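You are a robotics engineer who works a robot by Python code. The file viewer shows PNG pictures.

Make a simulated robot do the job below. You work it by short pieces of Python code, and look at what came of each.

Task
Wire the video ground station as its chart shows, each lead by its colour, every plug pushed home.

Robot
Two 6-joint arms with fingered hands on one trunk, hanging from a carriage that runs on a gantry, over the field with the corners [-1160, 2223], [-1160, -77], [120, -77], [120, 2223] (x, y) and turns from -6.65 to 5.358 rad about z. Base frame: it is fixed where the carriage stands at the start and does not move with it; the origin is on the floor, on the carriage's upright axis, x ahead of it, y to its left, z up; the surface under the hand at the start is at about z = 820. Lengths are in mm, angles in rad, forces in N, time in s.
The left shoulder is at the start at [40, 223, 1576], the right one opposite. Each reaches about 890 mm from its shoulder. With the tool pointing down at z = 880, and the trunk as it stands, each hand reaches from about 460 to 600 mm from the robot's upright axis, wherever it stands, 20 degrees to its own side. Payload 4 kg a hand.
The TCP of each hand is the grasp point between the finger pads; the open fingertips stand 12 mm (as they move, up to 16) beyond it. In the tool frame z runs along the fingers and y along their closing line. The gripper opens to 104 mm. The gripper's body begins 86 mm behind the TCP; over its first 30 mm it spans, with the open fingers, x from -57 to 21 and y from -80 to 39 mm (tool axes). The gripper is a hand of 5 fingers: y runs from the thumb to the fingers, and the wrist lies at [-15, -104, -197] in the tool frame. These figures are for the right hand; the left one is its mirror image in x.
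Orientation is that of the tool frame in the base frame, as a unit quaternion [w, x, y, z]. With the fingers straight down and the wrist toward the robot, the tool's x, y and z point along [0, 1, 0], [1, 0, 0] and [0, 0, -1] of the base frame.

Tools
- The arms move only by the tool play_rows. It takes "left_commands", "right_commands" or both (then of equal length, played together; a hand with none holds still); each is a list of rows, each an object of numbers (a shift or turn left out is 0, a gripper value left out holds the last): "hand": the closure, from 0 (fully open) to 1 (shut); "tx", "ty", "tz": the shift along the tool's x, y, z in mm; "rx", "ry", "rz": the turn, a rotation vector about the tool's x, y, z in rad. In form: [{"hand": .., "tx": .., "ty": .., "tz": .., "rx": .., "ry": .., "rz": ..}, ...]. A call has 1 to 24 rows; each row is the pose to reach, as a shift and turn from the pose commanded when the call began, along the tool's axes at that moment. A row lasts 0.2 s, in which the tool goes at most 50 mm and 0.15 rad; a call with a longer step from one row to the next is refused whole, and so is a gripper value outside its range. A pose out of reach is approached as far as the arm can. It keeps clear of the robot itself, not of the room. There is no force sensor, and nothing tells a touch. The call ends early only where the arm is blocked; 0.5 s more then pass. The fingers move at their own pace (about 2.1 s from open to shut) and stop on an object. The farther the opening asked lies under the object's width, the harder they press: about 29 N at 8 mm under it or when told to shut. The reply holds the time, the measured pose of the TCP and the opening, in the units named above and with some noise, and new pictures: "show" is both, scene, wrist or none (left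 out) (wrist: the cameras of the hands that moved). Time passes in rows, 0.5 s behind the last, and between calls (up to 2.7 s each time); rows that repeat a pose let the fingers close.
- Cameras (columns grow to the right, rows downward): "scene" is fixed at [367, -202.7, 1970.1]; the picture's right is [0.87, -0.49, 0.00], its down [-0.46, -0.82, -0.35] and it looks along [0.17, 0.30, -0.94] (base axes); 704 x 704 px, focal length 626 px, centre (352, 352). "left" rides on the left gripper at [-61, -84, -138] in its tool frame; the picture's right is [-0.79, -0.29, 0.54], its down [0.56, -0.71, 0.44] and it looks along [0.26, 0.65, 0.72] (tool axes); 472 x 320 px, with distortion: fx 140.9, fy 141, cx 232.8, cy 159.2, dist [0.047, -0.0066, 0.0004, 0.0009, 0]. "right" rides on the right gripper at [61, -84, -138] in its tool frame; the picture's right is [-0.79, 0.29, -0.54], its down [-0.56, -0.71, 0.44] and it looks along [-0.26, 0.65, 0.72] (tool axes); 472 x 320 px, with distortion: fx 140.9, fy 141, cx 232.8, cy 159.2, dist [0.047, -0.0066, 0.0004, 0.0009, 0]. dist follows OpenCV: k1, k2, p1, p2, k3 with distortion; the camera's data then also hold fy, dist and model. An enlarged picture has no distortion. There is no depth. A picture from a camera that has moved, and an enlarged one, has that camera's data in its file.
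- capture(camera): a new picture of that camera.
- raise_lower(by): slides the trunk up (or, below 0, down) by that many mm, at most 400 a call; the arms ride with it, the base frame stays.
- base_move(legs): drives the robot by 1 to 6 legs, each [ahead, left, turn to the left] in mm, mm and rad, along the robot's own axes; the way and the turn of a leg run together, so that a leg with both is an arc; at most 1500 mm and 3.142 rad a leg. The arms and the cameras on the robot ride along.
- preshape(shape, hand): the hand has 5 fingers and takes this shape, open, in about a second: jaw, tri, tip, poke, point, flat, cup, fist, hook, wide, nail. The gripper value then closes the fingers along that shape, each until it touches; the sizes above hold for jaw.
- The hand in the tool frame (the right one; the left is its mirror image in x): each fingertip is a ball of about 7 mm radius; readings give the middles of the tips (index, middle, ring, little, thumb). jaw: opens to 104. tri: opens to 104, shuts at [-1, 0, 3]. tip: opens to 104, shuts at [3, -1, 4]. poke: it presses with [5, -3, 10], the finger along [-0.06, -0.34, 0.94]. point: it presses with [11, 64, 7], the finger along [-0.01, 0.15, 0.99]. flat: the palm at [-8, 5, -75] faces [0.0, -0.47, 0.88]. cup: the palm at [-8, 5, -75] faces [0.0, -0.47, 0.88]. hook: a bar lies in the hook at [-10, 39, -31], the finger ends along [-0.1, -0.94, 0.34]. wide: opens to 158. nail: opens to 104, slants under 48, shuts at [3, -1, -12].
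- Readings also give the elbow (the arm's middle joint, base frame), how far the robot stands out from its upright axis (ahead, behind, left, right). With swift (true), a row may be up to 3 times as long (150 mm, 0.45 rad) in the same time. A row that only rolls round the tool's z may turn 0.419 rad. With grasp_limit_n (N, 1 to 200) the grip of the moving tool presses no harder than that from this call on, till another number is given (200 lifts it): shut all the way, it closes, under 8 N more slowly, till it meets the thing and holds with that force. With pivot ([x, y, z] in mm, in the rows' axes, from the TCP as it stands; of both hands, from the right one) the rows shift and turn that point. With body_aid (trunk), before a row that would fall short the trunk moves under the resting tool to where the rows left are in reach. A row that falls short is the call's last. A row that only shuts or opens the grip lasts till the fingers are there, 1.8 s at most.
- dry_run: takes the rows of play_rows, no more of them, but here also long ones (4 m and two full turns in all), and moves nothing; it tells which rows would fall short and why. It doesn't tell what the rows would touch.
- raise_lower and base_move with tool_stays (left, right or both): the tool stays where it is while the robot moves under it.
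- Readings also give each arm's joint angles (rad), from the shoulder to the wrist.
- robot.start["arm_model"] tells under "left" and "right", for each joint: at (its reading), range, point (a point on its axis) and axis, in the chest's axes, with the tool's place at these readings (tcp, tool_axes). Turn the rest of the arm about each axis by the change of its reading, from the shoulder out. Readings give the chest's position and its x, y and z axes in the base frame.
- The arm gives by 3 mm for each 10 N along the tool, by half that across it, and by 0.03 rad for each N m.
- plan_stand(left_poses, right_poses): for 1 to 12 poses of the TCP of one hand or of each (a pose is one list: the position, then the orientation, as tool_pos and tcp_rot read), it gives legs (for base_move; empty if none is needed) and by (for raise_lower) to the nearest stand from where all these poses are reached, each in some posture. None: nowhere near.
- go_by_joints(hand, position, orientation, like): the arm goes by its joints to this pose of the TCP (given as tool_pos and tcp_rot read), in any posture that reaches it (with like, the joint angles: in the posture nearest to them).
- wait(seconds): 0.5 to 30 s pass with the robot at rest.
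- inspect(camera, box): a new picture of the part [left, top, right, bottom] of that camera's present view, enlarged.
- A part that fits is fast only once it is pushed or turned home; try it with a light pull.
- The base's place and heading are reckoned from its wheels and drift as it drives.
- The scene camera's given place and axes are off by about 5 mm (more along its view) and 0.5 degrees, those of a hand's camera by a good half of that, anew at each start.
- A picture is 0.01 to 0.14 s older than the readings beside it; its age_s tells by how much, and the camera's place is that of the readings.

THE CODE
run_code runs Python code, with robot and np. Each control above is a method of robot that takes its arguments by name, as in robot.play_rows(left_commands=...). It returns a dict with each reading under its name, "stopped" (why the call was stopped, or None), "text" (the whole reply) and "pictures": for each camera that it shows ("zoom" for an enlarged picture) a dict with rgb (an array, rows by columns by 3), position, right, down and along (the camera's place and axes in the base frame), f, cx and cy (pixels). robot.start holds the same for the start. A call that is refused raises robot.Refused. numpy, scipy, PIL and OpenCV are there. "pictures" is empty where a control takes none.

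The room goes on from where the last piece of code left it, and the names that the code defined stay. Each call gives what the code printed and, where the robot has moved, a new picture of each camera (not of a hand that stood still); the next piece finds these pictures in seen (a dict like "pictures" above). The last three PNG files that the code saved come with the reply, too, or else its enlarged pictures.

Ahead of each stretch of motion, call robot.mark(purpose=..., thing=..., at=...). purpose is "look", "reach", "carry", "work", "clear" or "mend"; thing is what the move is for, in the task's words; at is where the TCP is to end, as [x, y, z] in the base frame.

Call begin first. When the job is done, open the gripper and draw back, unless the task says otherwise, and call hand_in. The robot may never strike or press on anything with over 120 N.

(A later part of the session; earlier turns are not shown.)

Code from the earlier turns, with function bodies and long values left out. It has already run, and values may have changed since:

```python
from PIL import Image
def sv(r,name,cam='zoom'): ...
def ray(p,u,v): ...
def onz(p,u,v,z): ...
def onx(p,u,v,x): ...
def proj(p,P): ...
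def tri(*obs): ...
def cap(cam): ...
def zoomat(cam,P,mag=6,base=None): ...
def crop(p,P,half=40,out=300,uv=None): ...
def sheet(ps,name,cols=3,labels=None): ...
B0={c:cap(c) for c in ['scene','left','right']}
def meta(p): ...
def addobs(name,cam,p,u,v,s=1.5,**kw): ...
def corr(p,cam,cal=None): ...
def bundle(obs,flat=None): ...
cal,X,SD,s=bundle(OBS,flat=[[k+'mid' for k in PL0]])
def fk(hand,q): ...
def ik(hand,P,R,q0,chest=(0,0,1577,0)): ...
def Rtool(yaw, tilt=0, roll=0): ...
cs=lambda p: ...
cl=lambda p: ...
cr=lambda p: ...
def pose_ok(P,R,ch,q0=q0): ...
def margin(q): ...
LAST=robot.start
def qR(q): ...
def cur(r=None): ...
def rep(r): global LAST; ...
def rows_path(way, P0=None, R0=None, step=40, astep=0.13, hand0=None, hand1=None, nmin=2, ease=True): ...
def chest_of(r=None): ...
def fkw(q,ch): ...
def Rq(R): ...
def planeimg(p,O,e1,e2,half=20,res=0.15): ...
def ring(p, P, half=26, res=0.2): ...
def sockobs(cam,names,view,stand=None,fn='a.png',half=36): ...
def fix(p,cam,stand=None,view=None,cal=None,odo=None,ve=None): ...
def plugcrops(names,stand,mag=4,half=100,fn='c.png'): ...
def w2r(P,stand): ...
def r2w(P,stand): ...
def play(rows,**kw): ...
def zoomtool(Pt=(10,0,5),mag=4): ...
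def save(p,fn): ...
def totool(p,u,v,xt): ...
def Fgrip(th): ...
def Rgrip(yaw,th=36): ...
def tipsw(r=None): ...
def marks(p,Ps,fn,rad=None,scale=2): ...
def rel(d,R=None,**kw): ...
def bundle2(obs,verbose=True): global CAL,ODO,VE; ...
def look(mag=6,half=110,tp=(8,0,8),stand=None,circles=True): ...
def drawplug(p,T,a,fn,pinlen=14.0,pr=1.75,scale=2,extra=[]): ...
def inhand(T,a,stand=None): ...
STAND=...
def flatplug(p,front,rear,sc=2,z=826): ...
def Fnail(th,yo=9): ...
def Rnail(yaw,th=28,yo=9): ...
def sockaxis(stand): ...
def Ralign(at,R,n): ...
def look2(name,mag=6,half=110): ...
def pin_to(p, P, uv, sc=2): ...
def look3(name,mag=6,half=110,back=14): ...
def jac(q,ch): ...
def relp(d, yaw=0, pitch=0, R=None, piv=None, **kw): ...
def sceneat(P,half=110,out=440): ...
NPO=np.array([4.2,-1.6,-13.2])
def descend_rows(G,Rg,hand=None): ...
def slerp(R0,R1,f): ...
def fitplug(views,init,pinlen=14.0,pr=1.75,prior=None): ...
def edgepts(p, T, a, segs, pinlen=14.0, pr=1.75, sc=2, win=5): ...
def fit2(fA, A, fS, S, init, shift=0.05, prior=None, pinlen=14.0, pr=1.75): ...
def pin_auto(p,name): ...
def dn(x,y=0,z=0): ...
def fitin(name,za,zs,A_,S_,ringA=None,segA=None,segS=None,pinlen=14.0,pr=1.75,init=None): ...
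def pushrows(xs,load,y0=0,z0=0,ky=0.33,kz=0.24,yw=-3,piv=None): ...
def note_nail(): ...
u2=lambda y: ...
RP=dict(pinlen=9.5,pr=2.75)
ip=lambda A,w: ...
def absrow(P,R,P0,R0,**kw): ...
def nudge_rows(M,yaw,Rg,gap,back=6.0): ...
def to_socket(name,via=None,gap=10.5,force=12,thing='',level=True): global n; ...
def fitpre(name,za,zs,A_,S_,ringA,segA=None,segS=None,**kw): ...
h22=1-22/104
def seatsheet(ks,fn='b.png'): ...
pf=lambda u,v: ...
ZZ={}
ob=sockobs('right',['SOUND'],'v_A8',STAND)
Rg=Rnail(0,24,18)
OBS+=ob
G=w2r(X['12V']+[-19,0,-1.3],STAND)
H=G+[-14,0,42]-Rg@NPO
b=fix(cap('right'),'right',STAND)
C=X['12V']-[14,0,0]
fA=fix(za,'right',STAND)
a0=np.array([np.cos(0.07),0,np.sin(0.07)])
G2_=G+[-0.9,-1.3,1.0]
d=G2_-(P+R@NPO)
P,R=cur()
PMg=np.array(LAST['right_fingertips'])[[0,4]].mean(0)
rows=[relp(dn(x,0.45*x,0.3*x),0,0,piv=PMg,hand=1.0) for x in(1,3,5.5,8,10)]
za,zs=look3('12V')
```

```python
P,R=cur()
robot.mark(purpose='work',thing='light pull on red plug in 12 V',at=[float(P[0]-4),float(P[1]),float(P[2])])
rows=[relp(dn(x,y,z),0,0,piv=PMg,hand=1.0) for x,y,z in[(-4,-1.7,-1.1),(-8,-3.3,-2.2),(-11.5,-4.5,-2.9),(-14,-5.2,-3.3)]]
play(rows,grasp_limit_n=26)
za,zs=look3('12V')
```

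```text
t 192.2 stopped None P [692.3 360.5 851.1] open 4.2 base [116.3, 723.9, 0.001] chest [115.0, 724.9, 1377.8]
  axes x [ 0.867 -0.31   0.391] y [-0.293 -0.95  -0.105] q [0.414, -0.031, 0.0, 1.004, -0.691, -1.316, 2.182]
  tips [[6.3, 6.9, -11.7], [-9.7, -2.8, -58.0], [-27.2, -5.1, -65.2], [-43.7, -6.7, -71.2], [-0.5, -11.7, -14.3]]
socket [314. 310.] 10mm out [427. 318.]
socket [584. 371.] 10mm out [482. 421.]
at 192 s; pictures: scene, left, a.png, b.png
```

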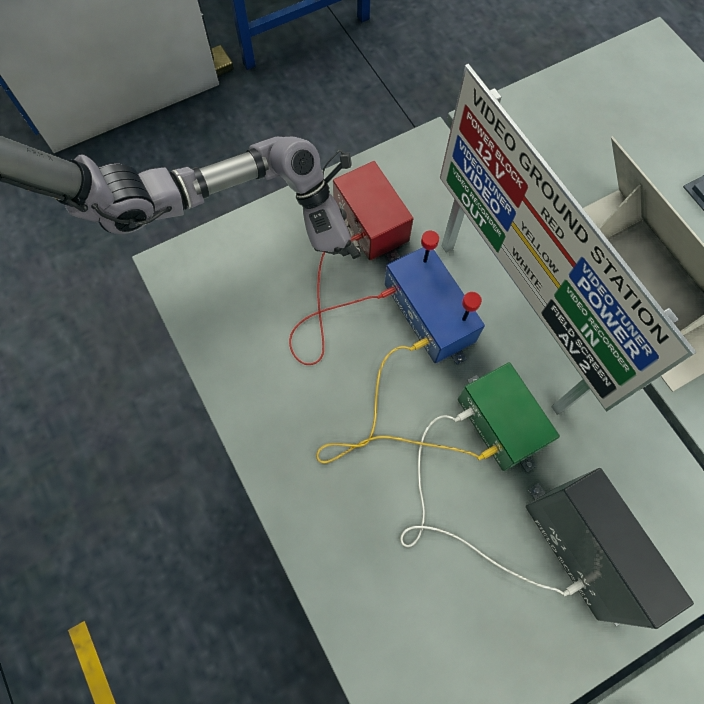

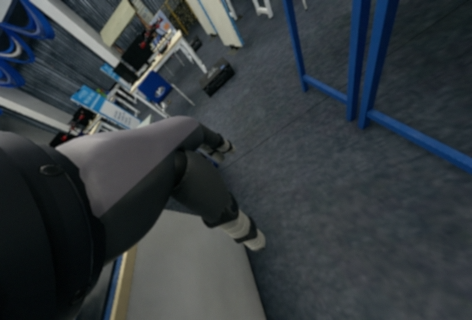

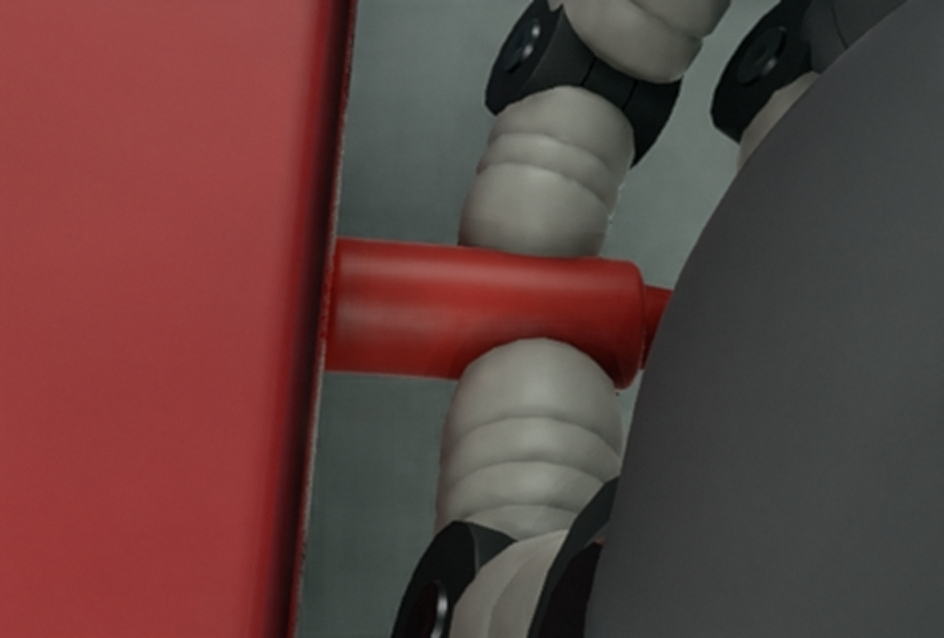

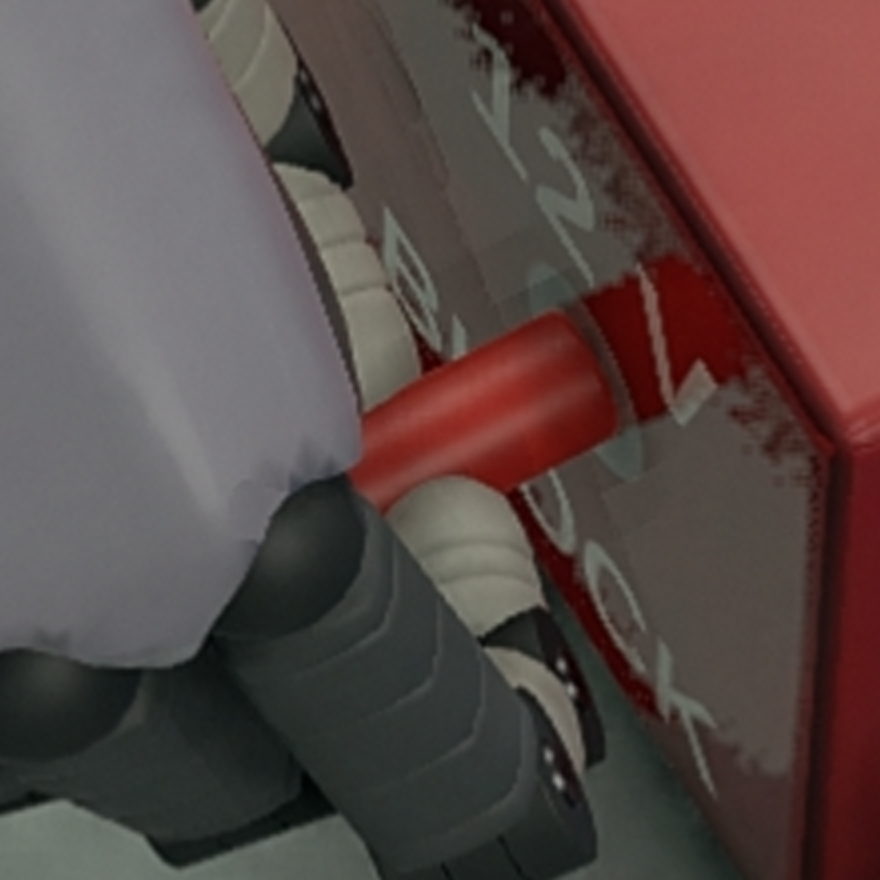

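```python
P,R=cur()
robot.mark(purpose='clear',thing='red plug in 12 V',at=[float(P[0]-145),float(P[1]),float(P[2]+113)])
o=dn(6.5,2.2,1.2)
rows=[rel(o*0.5,hand=1.0),rel(o,hand=1.0),rel(o,hand=h22),rel(o,hand=h22)]
for d,hh in(([-1,0,8],h22),([-3,0,24],h22),([-12,0,46],h22),([-34,0,68],0.65),([-64,0,86],0.45),([-96,0,100],0.2),([-125,0,108],0.0),([-145,0,112],0.0),([-152,0,113],0.0)):
    rows.append(rel(o+np.array(d),hand=hh))
dr=robot.dry_run(right_commands=rows)['text'];print(dr)
if 'every row' in dr:
    play(rows[:2],grasp_limit_n=26)
    P1,R1=cur()
    rows2=[{k:(v-rows[1][k] if k in('tx','ty','tz') else v) for k,v in r_.items()} for r_ in rows[2:]]
    play(rows2,grasp_limit_n=200)
    seatsheet(['12V','POWER','VIDEO','IN','OUT','AV2'])
    b=fix(cap('right'),'right',STAND);k='12V';C=X[k]-[12,0,0]
    z=zoomat('right',C,6,b);z=crop(z,None,110,440,uv=proj(fix(z,'right',STAND),C));ZZ[k]=(z,sceneat(C))
    marks(fix(z,'right',STAND),[X[k]],'a.png');marks(cs(ZZ[k][1]),[X[k]],'c.png')
```

```text
every row is in reach
right fingertips at the last pose, as now bent (base frame): [[542.0, 356.0, 978.0], [513.0, 371.0, 1015.0], [496.0, 379.0, 1015.0], [480.0, 386.0, 1014.0], [542.0, 376.0, 979.0]]
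t 192.8 stopped None P [694.2 362.5 851. ] open 4.6 base [116.1, 723.8, 0.001] chest [115.5, 723.8, 1377.4]
  axes x [ 0.869 -0.309  0.387] y [-0.294 -0.951 -0.1  ] q [0.426, -0.035, 0.0, 0.984, -0.695, -1.316, 2.187]
  tips [[6.3, 6.9, -11.7], [-9.7, -2.8, -58.0], [-27.2, -5.1, -65.2], [-43.7, -6.7, -71.2], [-0.5, -11.7, -14.3]]
t 196.7 stopped None P [543.5 363.1 965.3] open 85.6 base [116.2, 723.8, 0.001] chest [115.9, 724.0, 1377.4]
  axes x [ 0.868 -0.31   0.388] y [-0.293 -0.95  -0.104] q [0.03, -0.077, 0.0, 1.902, -0.717, -1.702, 1.838]
  tips [[10.1, 50.2, 3.2], [-10.2, -4.1, -46.5], [-25.8, -7.5, -55.9], [-41.7, -10.3, -62.0], [0.3, -50.3, 2.5]]
at 197 s; pictures: scene, right, b.png, a.png, c.png
```

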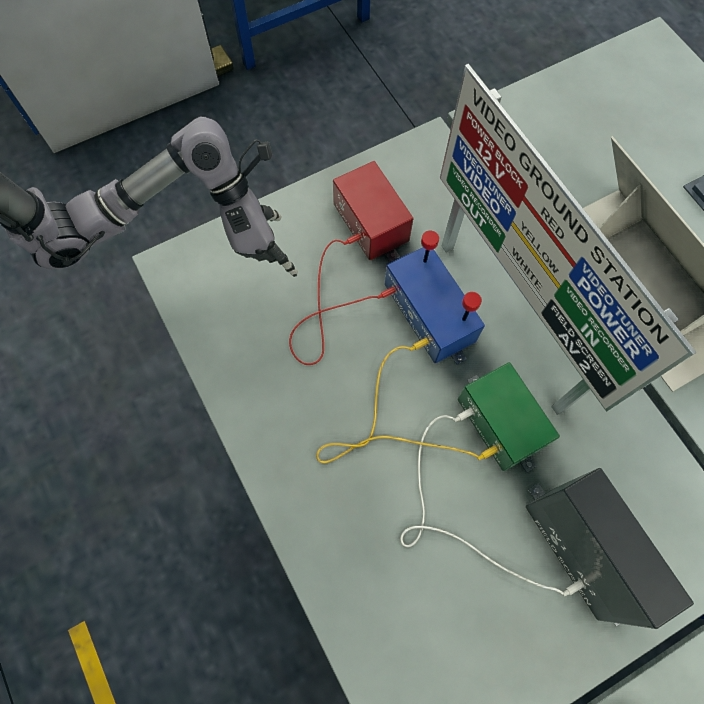

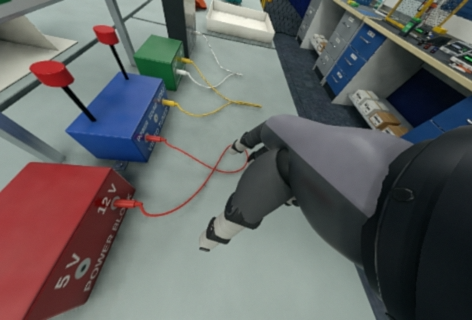

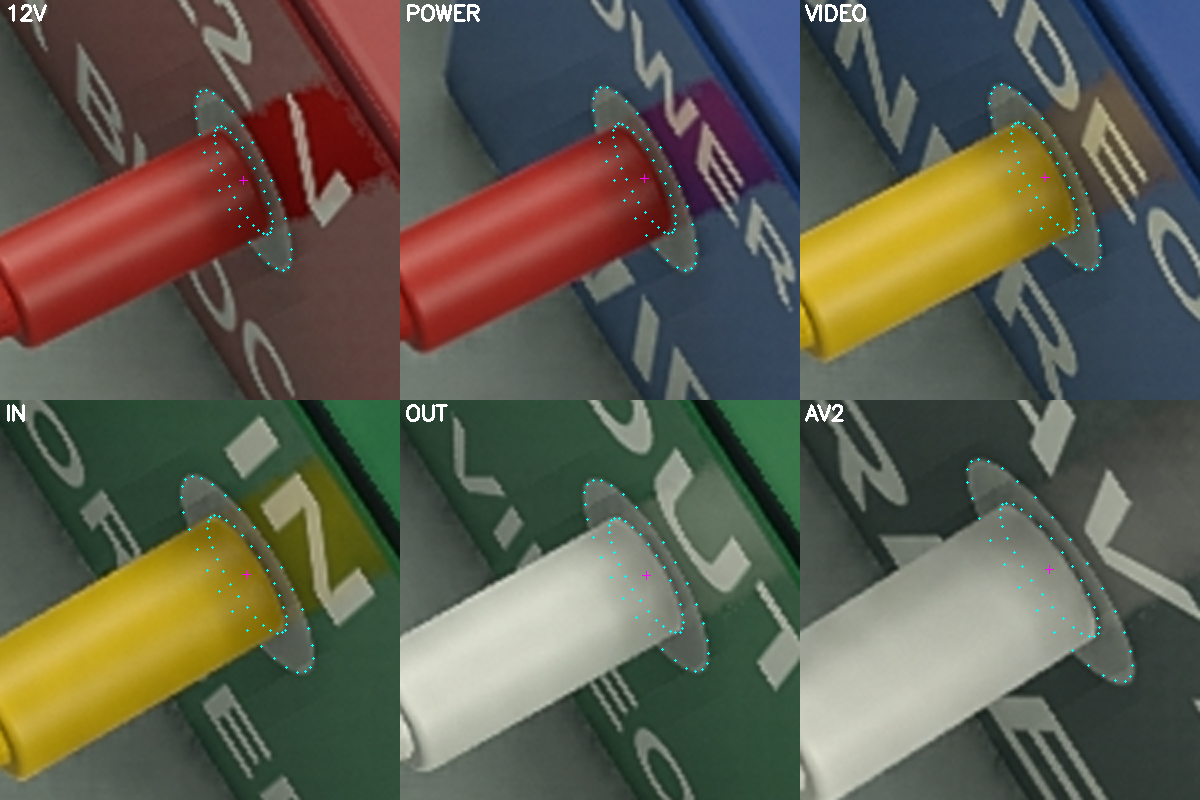

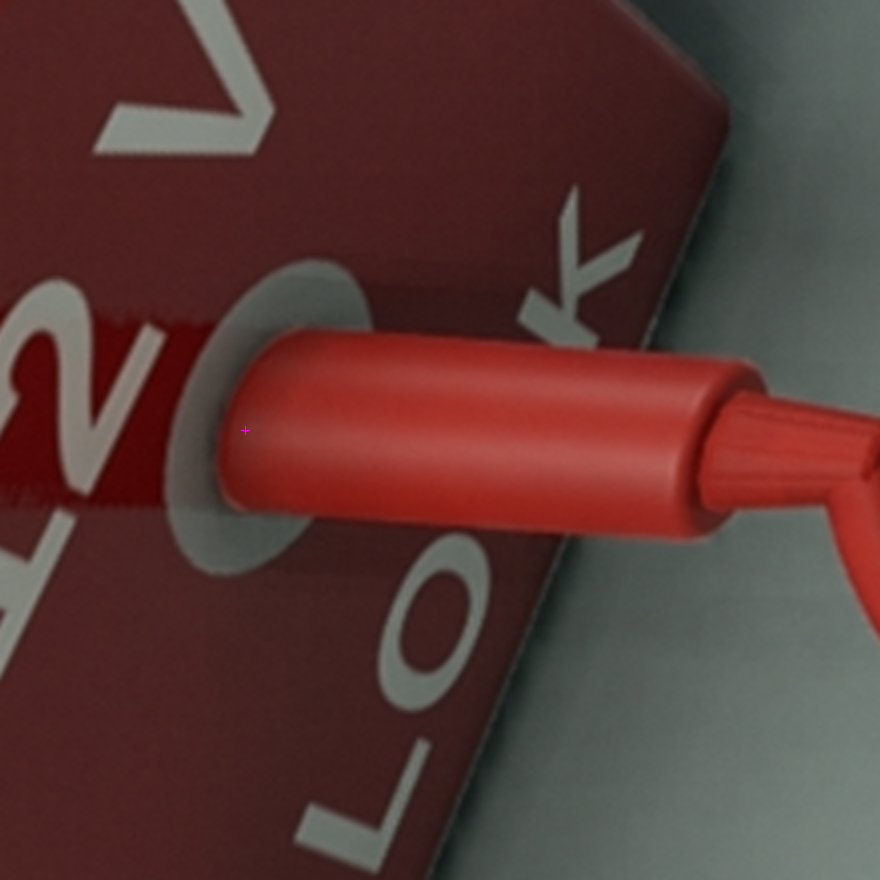

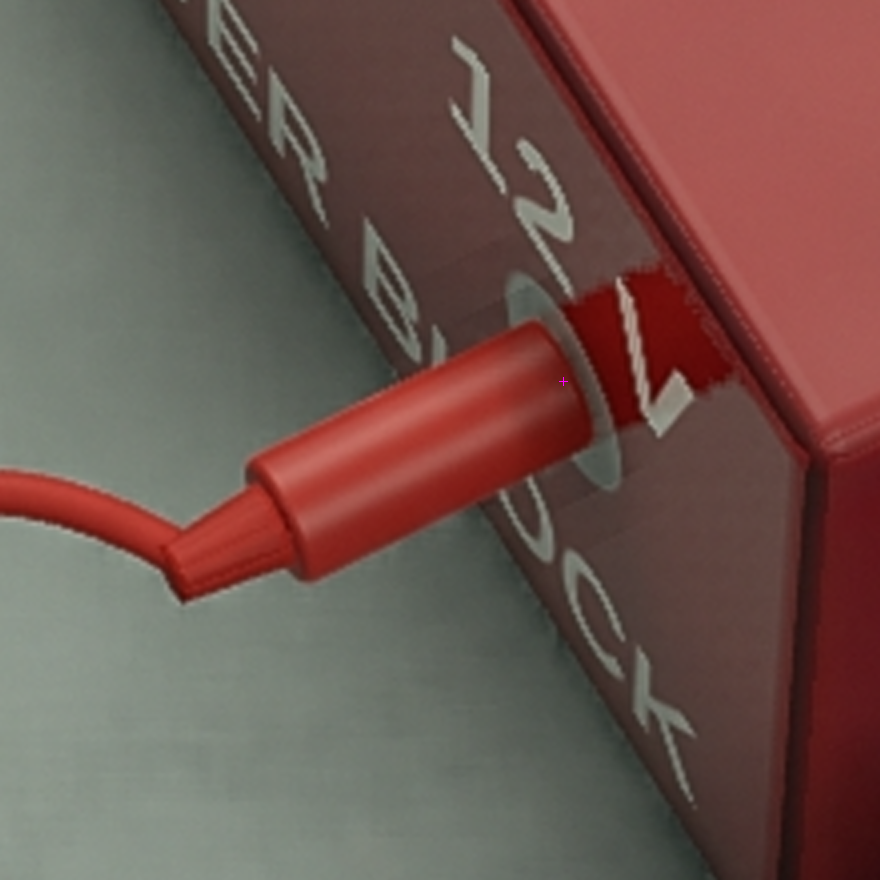

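```python
k='12V';seg=[(-1,3,10),(-1,17,24),(1,3,10),(1,17,24)]
fA=pin_to(fix(ZZ[k][0],'right',STAND),X[k],(269,417));fS=cs(ZZ[k][1])
A_={'edge':[(330,330),(700,357),(260,511),(660,539)]};S_={'rim':[(577,378)],'edge':[(522,322),(260,455),(585,446),(320,581)]}
T,a=fit2(fA,A_,fS,S_,[*(X[k]+[6,0,0]),0,0],shift=2,**RP)
T,a=fit2(fA,{'sub':edgepts(fA,T,a,seg,9.5,2.75,win=4)},fS,{'rim':S_['rim'],'sub':edgepts(fS,T,a,seg,9.5,2.75,win=4)},[*T,0,0],shift=2,**RP)
print('front-socket',(T-6.75*a-X[k]).round(2))
now=cap('scene')['rgb'];st=B0['scene']['rgb']
Image.fromarray(np.hstack([np.asarray(st),np.asarray(now)]).astype('uint8')).save('a.png')
```

```text
view shift [0.92 1.01 0.27]
fit rms 0.11 tip [716.6 362.6 865.5] yaw,pitch [-0.4  3. ] scene shift [0. 0.] sd [0.2 0.1 0.2 0.2 0.6]
fit rms 0.23 tip [716.6 362.6 865.7] yaw,pitch [-0.4  3.1] scene shift [0. 0.] sd [0.2 0.1 0.2 0.2 0.4]
front-socket [-0.14  0.07  0.26]
at 197 s; pictures: a.png
```

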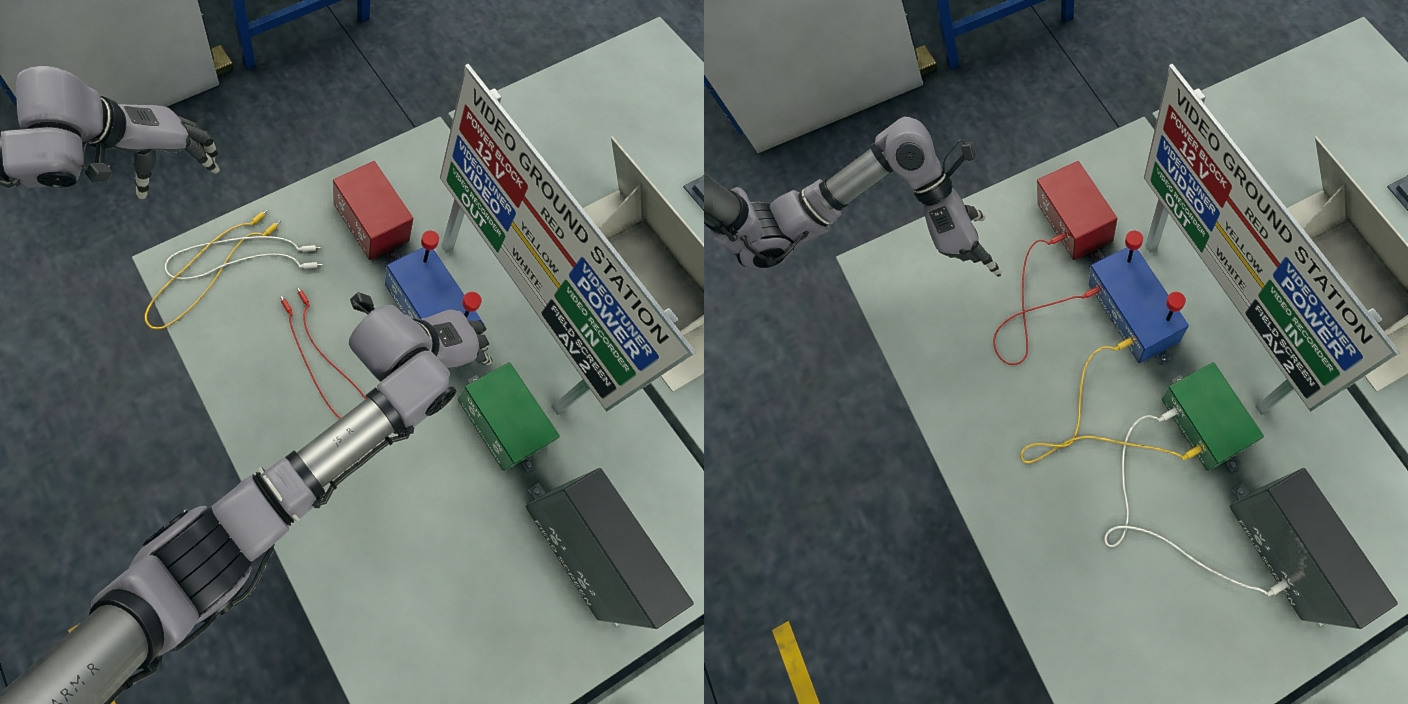

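Request:
hand_in()

```text
Handed in.
```

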